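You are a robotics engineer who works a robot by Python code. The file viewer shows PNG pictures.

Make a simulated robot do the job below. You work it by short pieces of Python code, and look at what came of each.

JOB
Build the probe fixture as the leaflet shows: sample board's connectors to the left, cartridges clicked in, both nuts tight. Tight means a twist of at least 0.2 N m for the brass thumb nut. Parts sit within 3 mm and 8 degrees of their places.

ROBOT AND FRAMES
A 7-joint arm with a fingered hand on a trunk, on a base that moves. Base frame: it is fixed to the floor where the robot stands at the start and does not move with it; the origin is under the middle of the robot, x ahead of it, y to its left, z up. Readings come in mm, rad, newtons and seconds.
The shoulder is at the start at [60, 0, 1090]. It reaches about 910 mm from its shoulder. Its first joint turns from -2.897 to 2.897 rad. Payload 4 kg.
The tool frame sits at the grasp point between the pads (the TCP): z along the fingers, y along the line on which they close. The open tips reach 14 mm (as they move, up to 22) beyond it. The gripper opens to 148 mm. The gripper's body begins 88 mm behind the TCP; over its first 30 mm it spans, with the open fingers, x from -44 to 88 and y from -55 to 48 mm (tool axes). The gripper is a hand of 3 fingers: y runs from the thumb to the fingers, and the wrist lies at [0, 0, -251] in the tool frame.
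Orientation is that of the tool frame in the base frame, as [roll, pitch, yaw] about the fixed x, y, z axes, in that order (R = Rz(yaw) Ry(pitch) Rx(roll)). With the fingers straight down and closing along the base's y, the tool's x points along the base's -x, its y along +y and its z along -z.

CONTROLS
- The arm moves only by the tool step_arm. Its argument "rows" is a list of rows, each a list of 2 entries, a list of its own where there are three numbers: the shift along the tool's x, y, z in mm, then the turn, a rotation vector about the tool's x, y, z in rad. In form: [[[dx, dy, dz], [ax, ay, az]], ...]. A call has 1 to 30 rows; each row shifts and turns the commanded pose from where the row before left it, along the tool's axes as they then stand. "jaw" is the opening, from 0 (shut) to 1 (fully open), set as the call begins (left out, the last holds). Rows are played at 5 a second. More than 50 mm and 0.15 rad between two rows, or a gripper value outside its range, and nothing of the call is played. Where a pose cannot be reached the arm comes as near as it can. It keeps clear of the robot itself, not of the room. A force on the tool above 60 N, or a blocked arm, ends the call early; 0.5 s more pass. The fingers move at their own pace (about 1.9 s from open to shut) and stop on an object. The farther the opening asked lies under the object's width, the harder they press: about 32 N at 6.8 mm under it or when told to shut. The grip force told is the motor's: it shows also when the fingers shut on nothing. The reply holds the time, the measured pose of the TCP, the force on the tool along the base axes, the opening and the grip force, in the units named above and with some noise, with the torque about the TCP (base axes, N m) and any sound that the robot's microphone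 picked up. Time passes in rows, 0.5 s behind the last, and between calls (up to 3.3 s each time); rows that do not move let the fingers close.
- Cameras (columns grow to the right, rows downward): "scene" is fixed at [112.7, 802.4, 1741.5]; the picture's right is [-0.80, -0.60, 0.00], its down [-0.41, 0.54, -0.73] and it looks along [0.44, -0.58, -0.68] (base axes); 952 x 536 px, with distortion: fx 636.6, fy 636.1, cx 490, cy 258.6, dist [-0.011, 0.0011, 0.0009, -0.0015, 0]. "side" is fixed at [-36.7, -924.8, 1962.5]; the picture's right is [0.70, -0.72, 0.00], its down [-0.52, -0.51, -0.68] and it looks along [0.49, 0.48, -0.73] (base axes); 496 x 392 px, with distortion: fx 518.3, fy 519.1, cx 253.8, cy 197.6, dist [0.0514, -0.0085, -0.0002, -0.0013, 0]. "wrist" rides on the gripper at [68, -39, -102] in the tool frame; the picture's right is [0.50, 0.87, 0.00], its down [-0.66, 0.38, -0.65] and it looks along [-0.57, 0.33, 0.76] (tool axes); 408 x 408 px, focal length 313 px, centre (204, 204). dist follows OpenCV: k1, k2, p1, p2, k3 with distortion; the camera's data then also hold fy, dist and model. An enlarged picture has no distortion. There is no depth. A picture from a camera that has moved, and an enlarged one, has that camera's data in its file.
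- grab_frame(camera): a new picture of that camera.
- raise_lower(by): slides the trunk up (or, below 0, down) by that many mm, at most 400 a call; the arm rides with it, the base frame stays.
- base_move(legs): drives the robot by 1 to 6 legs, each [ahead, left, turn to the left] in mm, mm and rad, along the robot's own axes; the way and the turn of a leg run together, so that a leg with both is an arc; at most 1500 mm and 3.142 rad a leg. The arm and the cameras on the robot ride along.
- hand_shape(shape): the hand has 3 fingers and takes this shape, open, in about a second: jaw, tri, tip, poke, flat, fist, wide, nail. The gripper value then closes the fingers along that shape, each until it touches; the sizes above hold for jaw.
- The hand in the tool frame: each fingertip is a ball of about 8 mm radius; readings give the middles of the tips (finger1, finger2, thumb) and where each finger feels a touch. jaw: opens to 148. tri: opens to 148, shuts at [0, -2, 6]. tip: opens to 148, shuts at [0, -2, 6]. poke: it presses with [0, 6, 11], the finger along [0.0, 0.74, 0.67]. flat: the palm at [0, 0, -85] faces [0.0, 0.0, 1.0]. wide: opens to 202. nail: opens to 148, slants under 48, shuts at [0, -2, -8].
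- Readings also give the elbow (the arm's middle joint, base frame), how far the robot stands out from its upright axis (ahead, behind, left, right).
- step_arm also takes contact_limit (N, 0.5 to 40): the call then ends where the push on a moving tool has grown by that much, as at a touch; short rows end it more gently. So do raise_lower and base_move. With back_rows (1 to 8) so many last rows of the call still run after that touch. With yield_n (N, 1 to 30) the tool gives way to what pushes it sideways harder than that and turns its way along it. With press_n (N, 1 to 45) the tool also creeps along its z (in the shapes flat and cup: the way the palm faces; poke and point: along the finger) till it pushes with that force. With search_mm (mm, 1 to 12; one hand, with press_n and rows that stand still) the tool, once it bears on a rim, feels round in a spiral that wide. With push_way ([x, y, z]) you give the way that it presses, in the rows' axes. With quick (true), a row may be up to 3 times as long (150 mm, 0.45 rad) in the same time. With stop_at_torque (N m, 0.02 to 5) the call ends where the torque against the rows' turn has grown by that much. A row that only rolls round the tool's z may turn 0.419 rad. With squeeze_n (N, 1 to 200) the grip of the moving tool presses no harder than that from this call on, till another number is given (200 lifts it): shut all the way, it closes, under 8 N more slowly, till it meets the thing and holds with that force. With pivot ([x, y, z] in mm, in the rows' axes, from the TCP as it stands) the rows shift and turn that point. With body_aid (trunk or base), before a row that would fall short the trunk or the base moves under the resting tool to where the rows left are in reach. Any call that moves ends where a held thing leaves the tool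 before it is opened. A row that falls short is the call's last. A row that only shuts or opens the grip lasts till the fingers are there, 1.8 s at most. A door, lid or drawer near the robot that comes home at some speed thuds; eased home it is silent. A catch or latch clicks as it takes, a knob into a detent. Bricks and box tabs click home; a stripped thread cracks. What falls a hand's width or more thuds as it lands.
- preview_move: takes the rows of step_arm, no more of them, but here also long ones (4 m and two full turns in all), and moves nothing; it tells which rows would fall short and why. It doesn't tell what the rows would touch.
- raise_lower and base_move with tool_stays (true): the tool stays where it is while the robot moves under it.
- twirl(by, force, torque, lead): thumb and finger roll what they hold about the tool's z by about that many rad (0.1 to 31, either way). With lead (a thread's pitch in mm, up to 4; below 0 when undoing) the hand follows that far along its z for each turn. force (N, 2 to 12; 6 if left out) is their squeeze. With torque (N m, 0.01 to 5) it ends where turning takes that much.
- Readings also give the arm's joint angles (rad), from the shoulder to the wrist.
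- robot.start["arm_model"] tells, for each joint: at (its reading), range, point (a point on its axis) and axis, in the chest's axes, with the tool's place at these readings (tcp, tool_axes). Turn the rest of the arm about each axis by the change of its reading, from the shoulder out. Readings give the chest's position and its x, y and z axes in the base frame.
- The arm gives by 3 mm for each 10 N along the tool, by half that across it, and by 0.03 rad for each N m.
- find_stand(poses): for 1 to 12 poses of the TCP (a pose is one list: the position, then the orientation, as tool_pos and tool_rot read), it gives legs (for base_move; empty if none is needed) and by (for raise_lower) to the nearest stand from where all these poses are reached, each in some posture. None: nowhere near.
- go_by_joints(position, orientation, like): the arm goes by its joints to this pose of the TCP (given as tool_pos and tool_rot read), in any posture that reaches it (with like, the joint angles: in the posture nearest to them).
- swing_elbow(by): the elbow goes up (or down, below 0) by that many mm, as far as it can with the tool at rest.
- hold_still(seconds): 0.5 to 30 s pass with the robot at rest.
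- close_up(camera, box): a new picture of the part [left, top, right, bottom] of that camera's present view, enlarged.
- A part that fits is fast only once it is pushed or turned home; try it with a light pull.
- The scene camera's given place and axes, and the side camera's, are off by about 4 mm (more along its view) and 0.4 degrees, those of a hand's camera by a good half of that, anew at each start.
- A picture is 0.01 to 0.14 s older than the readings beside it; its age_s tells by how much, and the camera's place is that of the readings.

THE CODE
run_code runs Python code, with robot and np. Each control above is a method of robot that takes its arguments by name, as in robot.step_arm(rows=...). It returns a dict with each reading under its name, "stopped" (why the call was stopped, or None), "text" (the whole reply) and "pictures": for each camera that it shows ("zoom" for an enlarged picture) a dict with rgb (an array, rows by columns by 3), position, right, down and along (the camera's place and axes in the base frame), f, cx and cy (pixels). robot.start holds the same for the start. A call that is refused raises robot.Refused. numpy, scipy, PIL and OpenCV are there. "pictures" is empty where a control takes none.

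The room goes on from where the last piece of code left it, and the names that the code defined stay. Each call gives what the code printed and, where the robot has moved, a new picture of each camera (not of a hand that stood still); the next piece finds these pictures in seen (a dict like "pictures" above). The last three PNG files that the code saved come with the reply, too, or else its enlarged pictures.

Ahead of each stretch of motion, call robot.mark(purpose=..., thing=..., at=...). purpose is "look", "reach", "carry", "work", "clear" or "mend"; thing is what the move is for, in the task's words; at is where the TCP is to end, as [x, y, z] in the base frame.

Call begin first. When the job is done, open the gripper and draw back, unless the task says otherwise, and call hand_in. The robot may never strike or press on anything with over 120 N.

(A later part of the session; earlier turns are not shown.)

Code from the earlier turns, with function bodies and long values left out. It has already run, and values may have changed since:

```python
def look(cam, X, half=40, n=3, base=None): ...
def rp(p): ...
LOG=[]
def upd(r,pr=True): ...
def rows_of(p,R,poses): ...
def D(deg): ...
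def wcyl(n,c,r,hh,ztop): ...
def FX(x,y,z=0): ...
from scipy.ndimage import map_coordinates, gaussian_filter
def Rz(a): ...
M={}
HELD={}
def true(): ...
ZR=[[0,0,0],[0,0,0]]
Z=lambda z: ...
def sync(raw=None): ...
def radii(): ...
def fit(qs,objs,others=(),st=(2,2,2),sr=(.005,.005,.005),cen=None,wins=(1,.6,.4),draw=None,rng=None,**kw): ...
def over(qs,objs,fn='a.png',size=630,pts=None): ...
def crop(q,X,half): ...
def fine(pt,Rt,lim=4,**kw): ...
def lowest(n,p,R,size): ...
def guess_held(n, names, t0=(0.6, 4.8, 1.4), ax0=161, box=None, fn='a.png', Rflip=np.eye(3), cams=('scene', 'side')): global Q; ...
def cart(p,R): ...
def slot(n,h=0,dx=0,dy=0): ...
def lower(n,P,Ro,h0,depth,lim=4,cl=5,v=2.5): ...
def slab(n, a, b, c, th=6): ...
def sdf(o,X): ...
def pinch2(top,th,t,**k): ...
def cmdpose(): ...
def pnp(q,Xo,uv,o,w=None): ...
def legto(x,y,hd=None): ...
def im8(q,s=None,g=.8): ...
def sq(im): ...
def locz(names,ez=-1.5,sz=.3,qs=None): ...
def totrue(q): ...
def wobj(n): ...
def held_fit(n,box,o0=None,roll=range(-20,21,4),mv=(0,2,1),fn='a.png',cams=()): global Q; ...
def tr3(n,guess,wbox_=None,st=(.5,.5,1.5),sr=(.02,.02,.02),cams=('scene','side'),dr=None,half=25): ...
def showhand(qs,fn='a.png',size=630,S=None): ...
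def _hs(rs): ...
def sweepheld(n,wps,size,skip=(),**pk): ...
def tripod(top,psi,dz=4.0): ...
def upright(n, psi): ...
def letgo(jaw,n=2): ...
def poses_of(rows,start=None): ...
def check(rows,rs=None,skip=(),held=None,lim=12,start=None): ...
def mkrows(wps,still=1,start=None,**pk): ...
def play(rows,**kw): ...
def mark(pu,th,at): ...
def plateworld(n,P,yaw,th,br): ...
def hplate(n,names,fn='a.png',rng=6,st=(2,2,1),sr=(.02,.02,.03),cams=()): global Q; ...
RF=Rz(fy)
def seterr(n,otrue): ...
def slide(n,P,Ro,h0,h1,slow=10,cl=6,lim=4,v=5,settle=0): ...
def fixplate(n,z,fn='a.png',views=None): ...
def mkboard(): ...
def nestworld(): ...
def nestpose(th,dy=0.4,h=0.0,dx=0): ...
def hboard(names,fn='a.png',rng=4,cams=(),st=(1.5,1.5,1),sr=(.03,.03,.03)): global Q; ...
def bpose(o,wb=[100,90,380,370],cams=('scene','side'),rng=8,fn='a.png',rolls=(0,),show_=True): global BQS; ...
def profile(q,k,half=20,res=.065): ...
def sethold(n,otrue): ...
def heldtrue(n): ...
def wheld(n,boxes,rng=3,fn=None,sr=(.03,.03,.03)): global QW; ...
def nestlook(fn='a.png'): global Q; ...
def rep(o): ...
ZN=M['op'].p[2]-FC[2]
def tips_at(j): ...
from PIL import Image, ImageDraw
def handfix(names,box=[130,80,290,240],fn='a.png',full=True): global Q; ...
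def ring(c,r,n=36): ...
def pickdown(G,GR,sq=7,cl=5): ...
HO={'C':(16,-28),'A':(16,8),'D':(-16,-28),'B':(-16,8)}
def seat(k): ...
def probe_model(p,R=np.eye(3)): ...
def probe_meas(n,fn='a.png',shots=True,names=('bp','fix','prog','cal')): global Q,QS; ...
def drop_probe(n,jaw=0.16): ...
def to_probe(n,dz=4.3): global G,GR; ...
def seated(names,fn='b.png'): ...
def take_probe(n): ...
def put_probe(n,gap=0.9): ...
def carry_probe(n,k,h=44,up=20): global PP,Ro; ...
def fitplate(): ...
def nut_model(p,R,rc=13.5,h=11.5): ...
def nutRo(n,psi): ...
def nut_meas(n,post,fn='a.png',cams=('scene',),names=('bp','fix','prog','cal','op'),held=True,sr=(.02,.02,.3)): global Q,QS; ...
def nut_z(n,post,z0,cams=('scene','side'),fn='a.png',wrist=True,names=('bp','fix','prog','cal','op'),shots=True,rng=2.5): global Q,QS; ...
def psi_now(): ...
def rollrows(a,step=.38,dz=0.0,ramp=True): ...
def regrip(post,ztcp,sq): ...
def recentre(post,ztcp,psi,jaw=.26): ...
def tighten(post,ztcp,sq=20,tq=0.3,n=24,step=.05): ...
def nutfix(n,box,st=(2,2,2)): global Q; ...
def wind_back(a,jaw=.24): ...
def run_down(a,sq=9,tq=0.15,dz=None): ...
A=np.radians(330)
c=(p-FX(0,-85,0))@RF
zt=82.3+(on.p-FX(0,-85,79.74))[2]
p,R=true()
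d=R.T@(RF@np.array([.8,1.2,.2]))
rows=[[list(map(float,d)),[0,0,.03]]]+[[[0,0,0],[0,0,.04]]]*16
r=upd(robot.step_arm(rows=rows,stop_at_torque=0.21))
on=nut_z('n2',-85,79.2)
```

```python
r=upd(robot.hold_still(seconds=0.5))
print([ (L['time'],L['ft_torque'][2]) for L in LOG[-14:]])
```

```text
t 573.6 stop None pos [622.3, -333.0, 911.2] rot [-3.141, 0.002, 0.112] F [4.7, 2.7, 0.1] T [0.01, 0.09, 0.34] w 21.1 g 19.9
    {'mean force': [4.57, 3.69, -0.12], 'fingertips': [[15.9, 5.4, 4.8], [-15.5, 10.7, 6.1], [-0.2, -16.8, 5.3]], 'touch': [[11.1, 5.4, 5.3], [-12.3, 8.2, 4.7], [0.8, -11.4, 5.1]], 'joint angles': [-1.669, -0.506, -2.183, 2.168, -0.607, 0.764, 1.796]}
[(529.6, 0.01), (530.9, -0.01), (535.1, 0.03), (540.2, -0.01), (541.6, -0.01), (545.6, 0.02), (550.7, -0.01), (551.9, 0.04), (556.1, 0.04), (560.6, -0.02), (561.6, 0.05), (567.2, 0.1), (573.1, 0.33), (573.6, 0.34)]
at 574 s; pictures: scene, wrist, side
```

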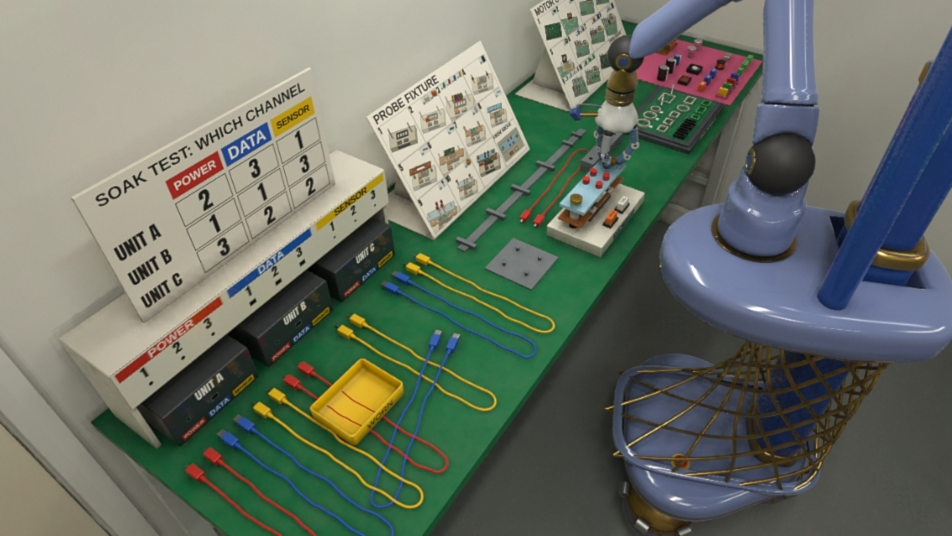

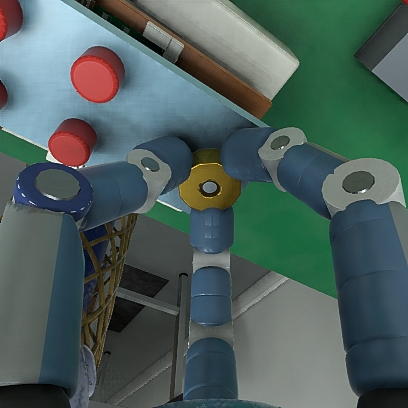

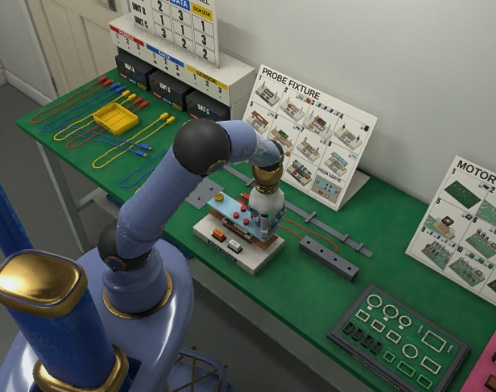

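```python
sync(); p,R=true()
END=np.array([p[0]-10,p[1]-15,1075.])
mark('clear','brass nut',END)
letgo(0.24,1)
HELD.pop('n2'); M['n2']=nut_model(FX(0,-85,79.2),Rz(np.radians(24.4))); wcyl('n2',FX(0,-85,79.2),13.6,16,FX(0,-85,79.2)[2])
sync(); p,R=true()
r=play(mkrows([(np.array([p[0],p[1],950.]),R)],still=0,v1=20))
rows=mkrows([(END,D(-150))],still=1,v0=20); print(check(rows,rs=tips_at(.8)))
r=play(rows,jaw=0.8,squeeze_n=200)
z=robot.close_up(camera='scene',box=[515,140,680,262])
z=robot.close_up(camera='side',box=[185,180,305,282])
```

```text
(pose moved since reply by [ 0.99  1.77 -0.76] )
t 575.6 stop None pos [622.2, -333.1, 911.0] rot [-3.14, 0.005, 0.121] F [-0.3, 0.0, -0.8] T [0.01, 0.0, -0.01] w 36.2 g 0.1
    {'mean force': [0.9, 0.46, 0.61], 'fingertips': [[23.4, 12.8, 6.4], [-22.0, 13.1, 6.3], [-0.1, -25.5, 5.8]], 'joint angles': [-1.67, -0.51, -2.183, 2.164, -0.611, 0.768, 1.791], "joints allow a turn about the tool's z of": [1.396, -5.236]}
 (pose moved since reply by [-0.22  0.81 -0.68] )
t 576.6 stop None pos [619.8, -331.3, 951.4] rot [-3.141, 0.0, 0.104] F [-0.5, 0.2, 0.5] T [0.01, 0.0, 0.01] w 36.2 g 0.1
    {'fingertips': [[23.4, 12.8, 6.4], [-22.0, 13.1, 6.3], [-0.1, -25.5, 5.8]], 'joint angles': [-1.571, -0.424, -2.075, 2.136, -0.494, 0.857, 1.712], "joints allow a turn about the tool's z of": [1.571, -5.236]}
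7 rows; hand {} held {} 
(True, 99)
t 578.2 stop None pos [615.2, -350.6, 1077.3] rot [-3.14, 0.0, 0.518] F [-0.2, 0.6, 0.3] T [-0.01, 0.01, -0.01] w 117.9 g 0.1
    {'fingertips': [[59.1, 33.9, 6.0], [-58.7, 33.9, 6.0], [0.1, -67.0, 6.5]], 'joint angles': [-1.133, -0.264, -1.669, 1.939, -0.281, 1.192, 1.07], "joints allow a turn about the tool's z of": [2.094, -4.887]}
at 578 s; pictures: scene, wrist, side, 3136_zoom.png, 3137_zoom.png
```

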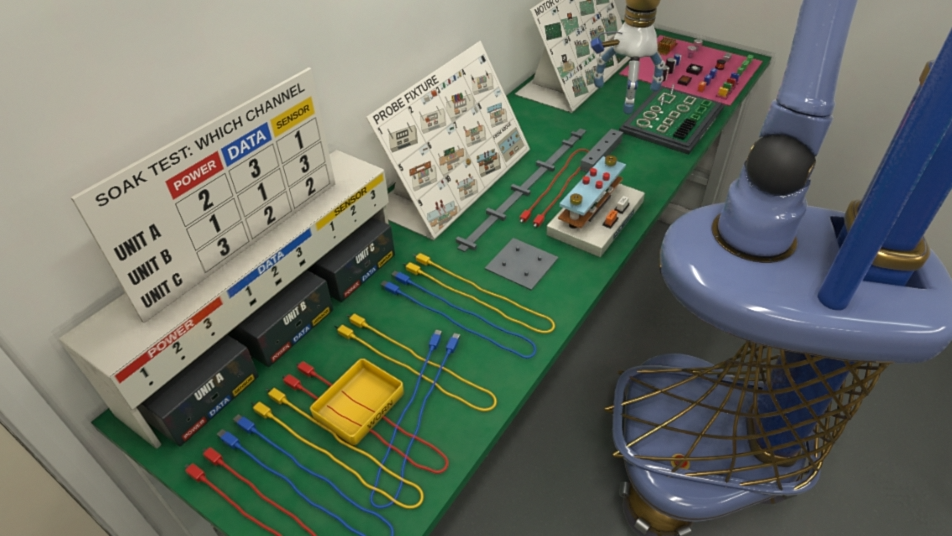

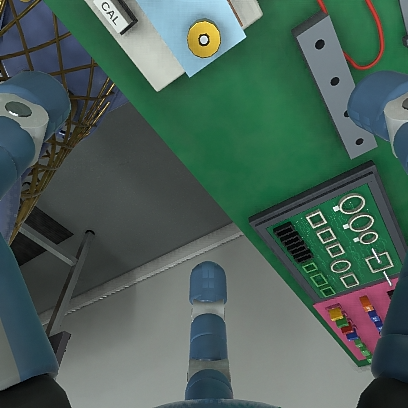

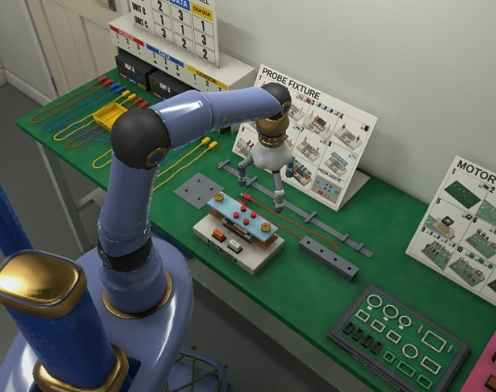

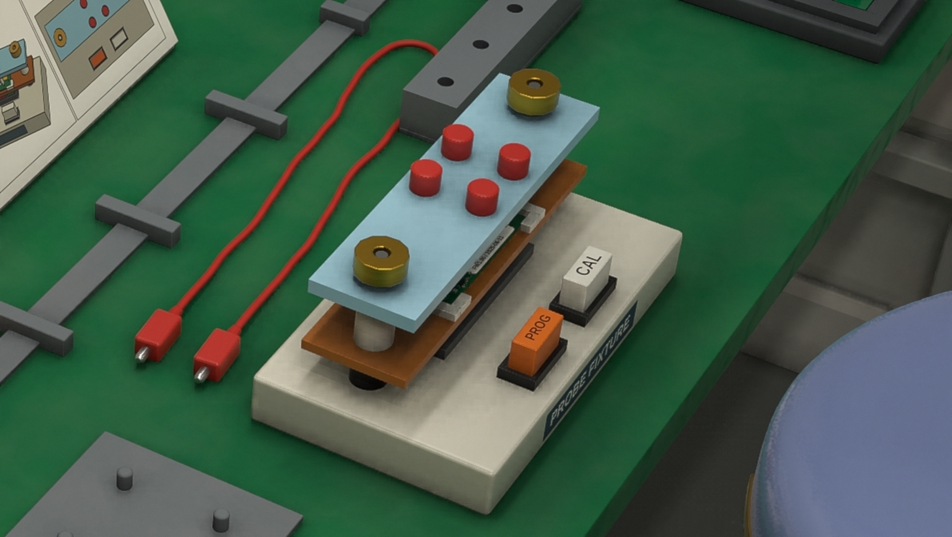

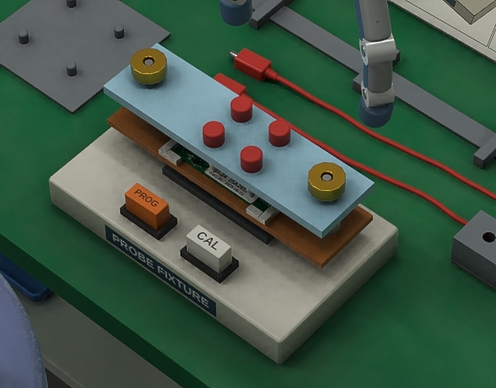

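```python
sync()
def final(n,nom,half=30,sr=(.02,.02,.02)):
    o=M[n]; qs=[look(c,o.p-Z(4),half,4) for c in('scene','side')]
    for q in qs: q['pr']=true(); q['rs']=radii()
    import io,contextlib
    with contextlib.redirect_stdout(io.StringIO()):
        Rd,t=fit(qs,[o],[M[k] for k in M if k!=n and k!='holder'],st=(1,1,1),sr=sr,wins=(1,.6,.4,.3),rng=1.5)
    o=o.moved(Rd@o.p+t,Rd@o.R); f=(o.p-FX(0,0,0))@RF
    print(n,'at',f.round(1),'off nominal',(f-nom).round(1) if nom is not None else (f-(M[n].p-FX(0,0,0))@RF).round(1),'tilt',np.degrees(np.arccos(min(1,abs(o.R[2,2])))).round(1),'yaw',(np.degrees(rp(RF.T@o.R))[2]).round(1)); return o
F={}
F['fix']=final('fix',None,90,(.003,.003,.005))
for n in('prog','cal'): F[n]=final(n,None,25)
F['op']=final('op',np.array([0,0,ZN]),90,(.005,.005,.01)); F['bp']=final('bp',np.array([0,0,ZN+38]),90,(.005,.005,.01))
for n,k in(('p1','C'),('p2','A'),('p3','D'),('p4','B')): F[n]=final(n,np.array([*HO[k],ZN+51]),25,(.02,.02,.001))
F['n1']=final('n1',np.array([0,85,ZN+54]),25,(.01,.01,.1)); F['n2']=final('n2',np.array([0,-85,ZN+54]),25,(.01,.01,.1))
qs=[crop(look('scene',FX(-15,0,28),45,4),FX(-15,0,28),60),crop(look('side',FX(-15,0,28),45,4),FX(-15,0,28),60)]
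over(qs,[],'a.png',630)
a=np.asarray(robot.start['pictures']['scene']['rgb']).astype(float); b=np.mean([np.asarray(robot.grab_frame(camera='scene')['pictures']['scene']['rgb']).astype(float) for i in range(3)],0)
d=np.abs(gaussian_filter(a,(1,1,0))-gaussian_filter(b,(1,1,0))).max(2); im=b.copy(); im[d>28]=[255,0,255]
Image.fromarray(np.vstack([a,im]).astype(np.uint8)).save('b.png')
```

```text
(pose moved since reply by [-1.35  1.81  0.42] )
fix at [ 0.1  0.1 -0.3] off nominal [ 0.1  0.1 -0.3] tilt 0.1 yaw -0.0
prog at [-64.4  30.4  23.1] off nominal [-0.4  0.4  0.5] tilt 1.5 yaw -89.6
cal at [-64.  -29.8  22.9] off nominal [-0.   0.2  0.3] tilt 0.6 yaw -89.5
op at [ 0.6 -0.3 25.3] off nominal [ 0.6 -0.3  0.1] tilt 0.1 yaw 0.0
bp at [-0.6 -0.8 63.1] off nominal [-0.6 -0.8 -0.1] tilt 0.1 yaw -0.1
p1 at [ 15.6 -28.4  75.9] off nominal [-0.4 -0.4 -0.3] tilt 0.1 yaw -3.6
p2 at [15.1  7.5 76. ] off nominal [-0.9 -0.5 -0.2] tilt 0.2 yaw -3.6
p3 at [-16.1 -29.3  75.9] off nominal [-0.1 -1.3 -0.3] tilt 0.2 yaw -3.6
p4 at [-16.    6.6  75.9] off nominal [-0.  -1.4 -0.3] tilt 0.6 yaw -3.6
n1 at [ 0.  85.  79.2] off nominal [ 0. -0. -0.] tilt 0.4 yaw 18.4
n2 at [  0.  -85.2  79.5] off nominal [ 0.  -0.2  0.3] tilt 0.3 yaw 20.7
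at 578 s; pictures: a.png, b.png
```

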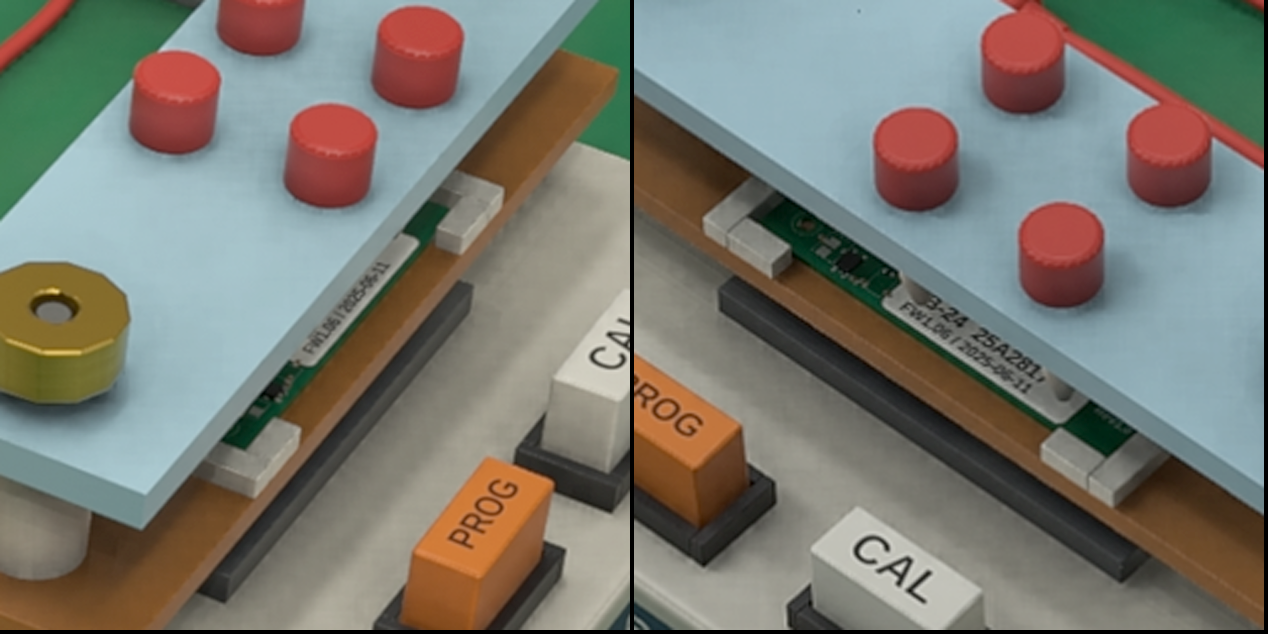

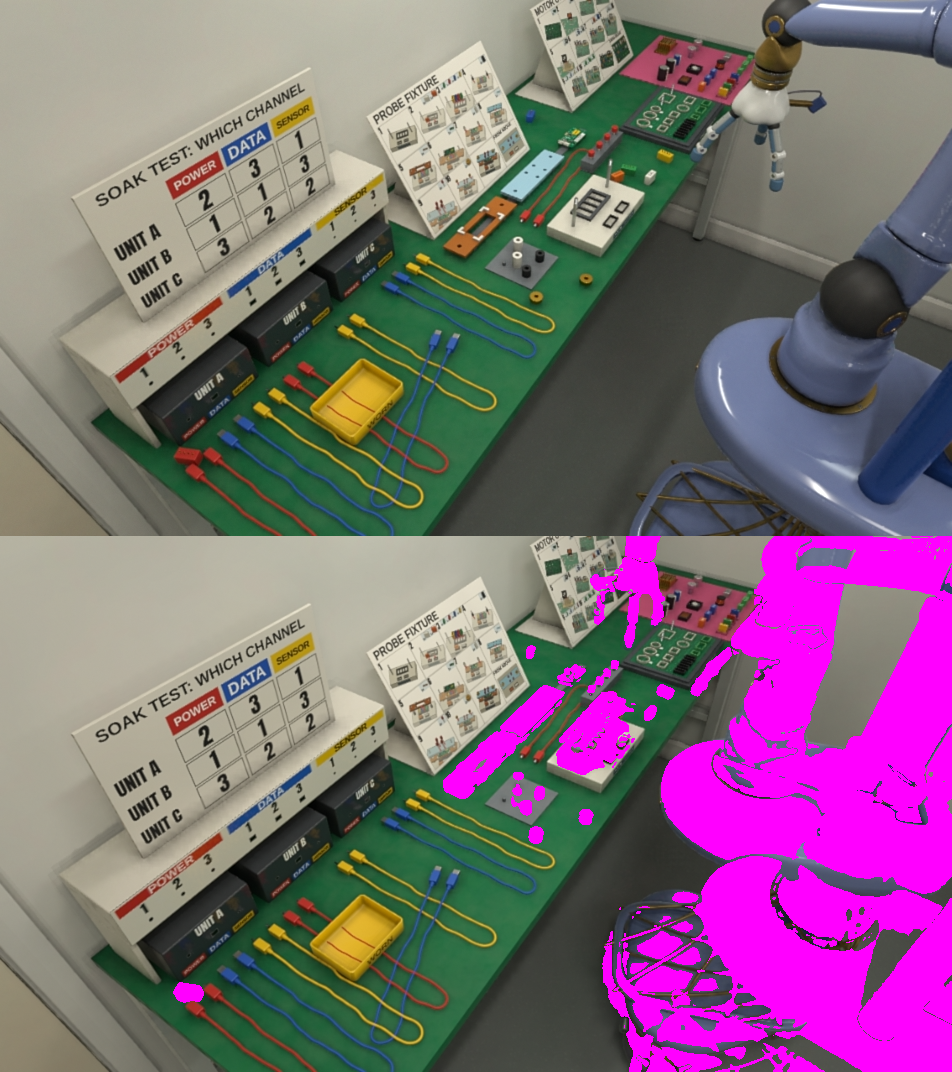

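Request:
hand_in()

```text
Handed in.
```

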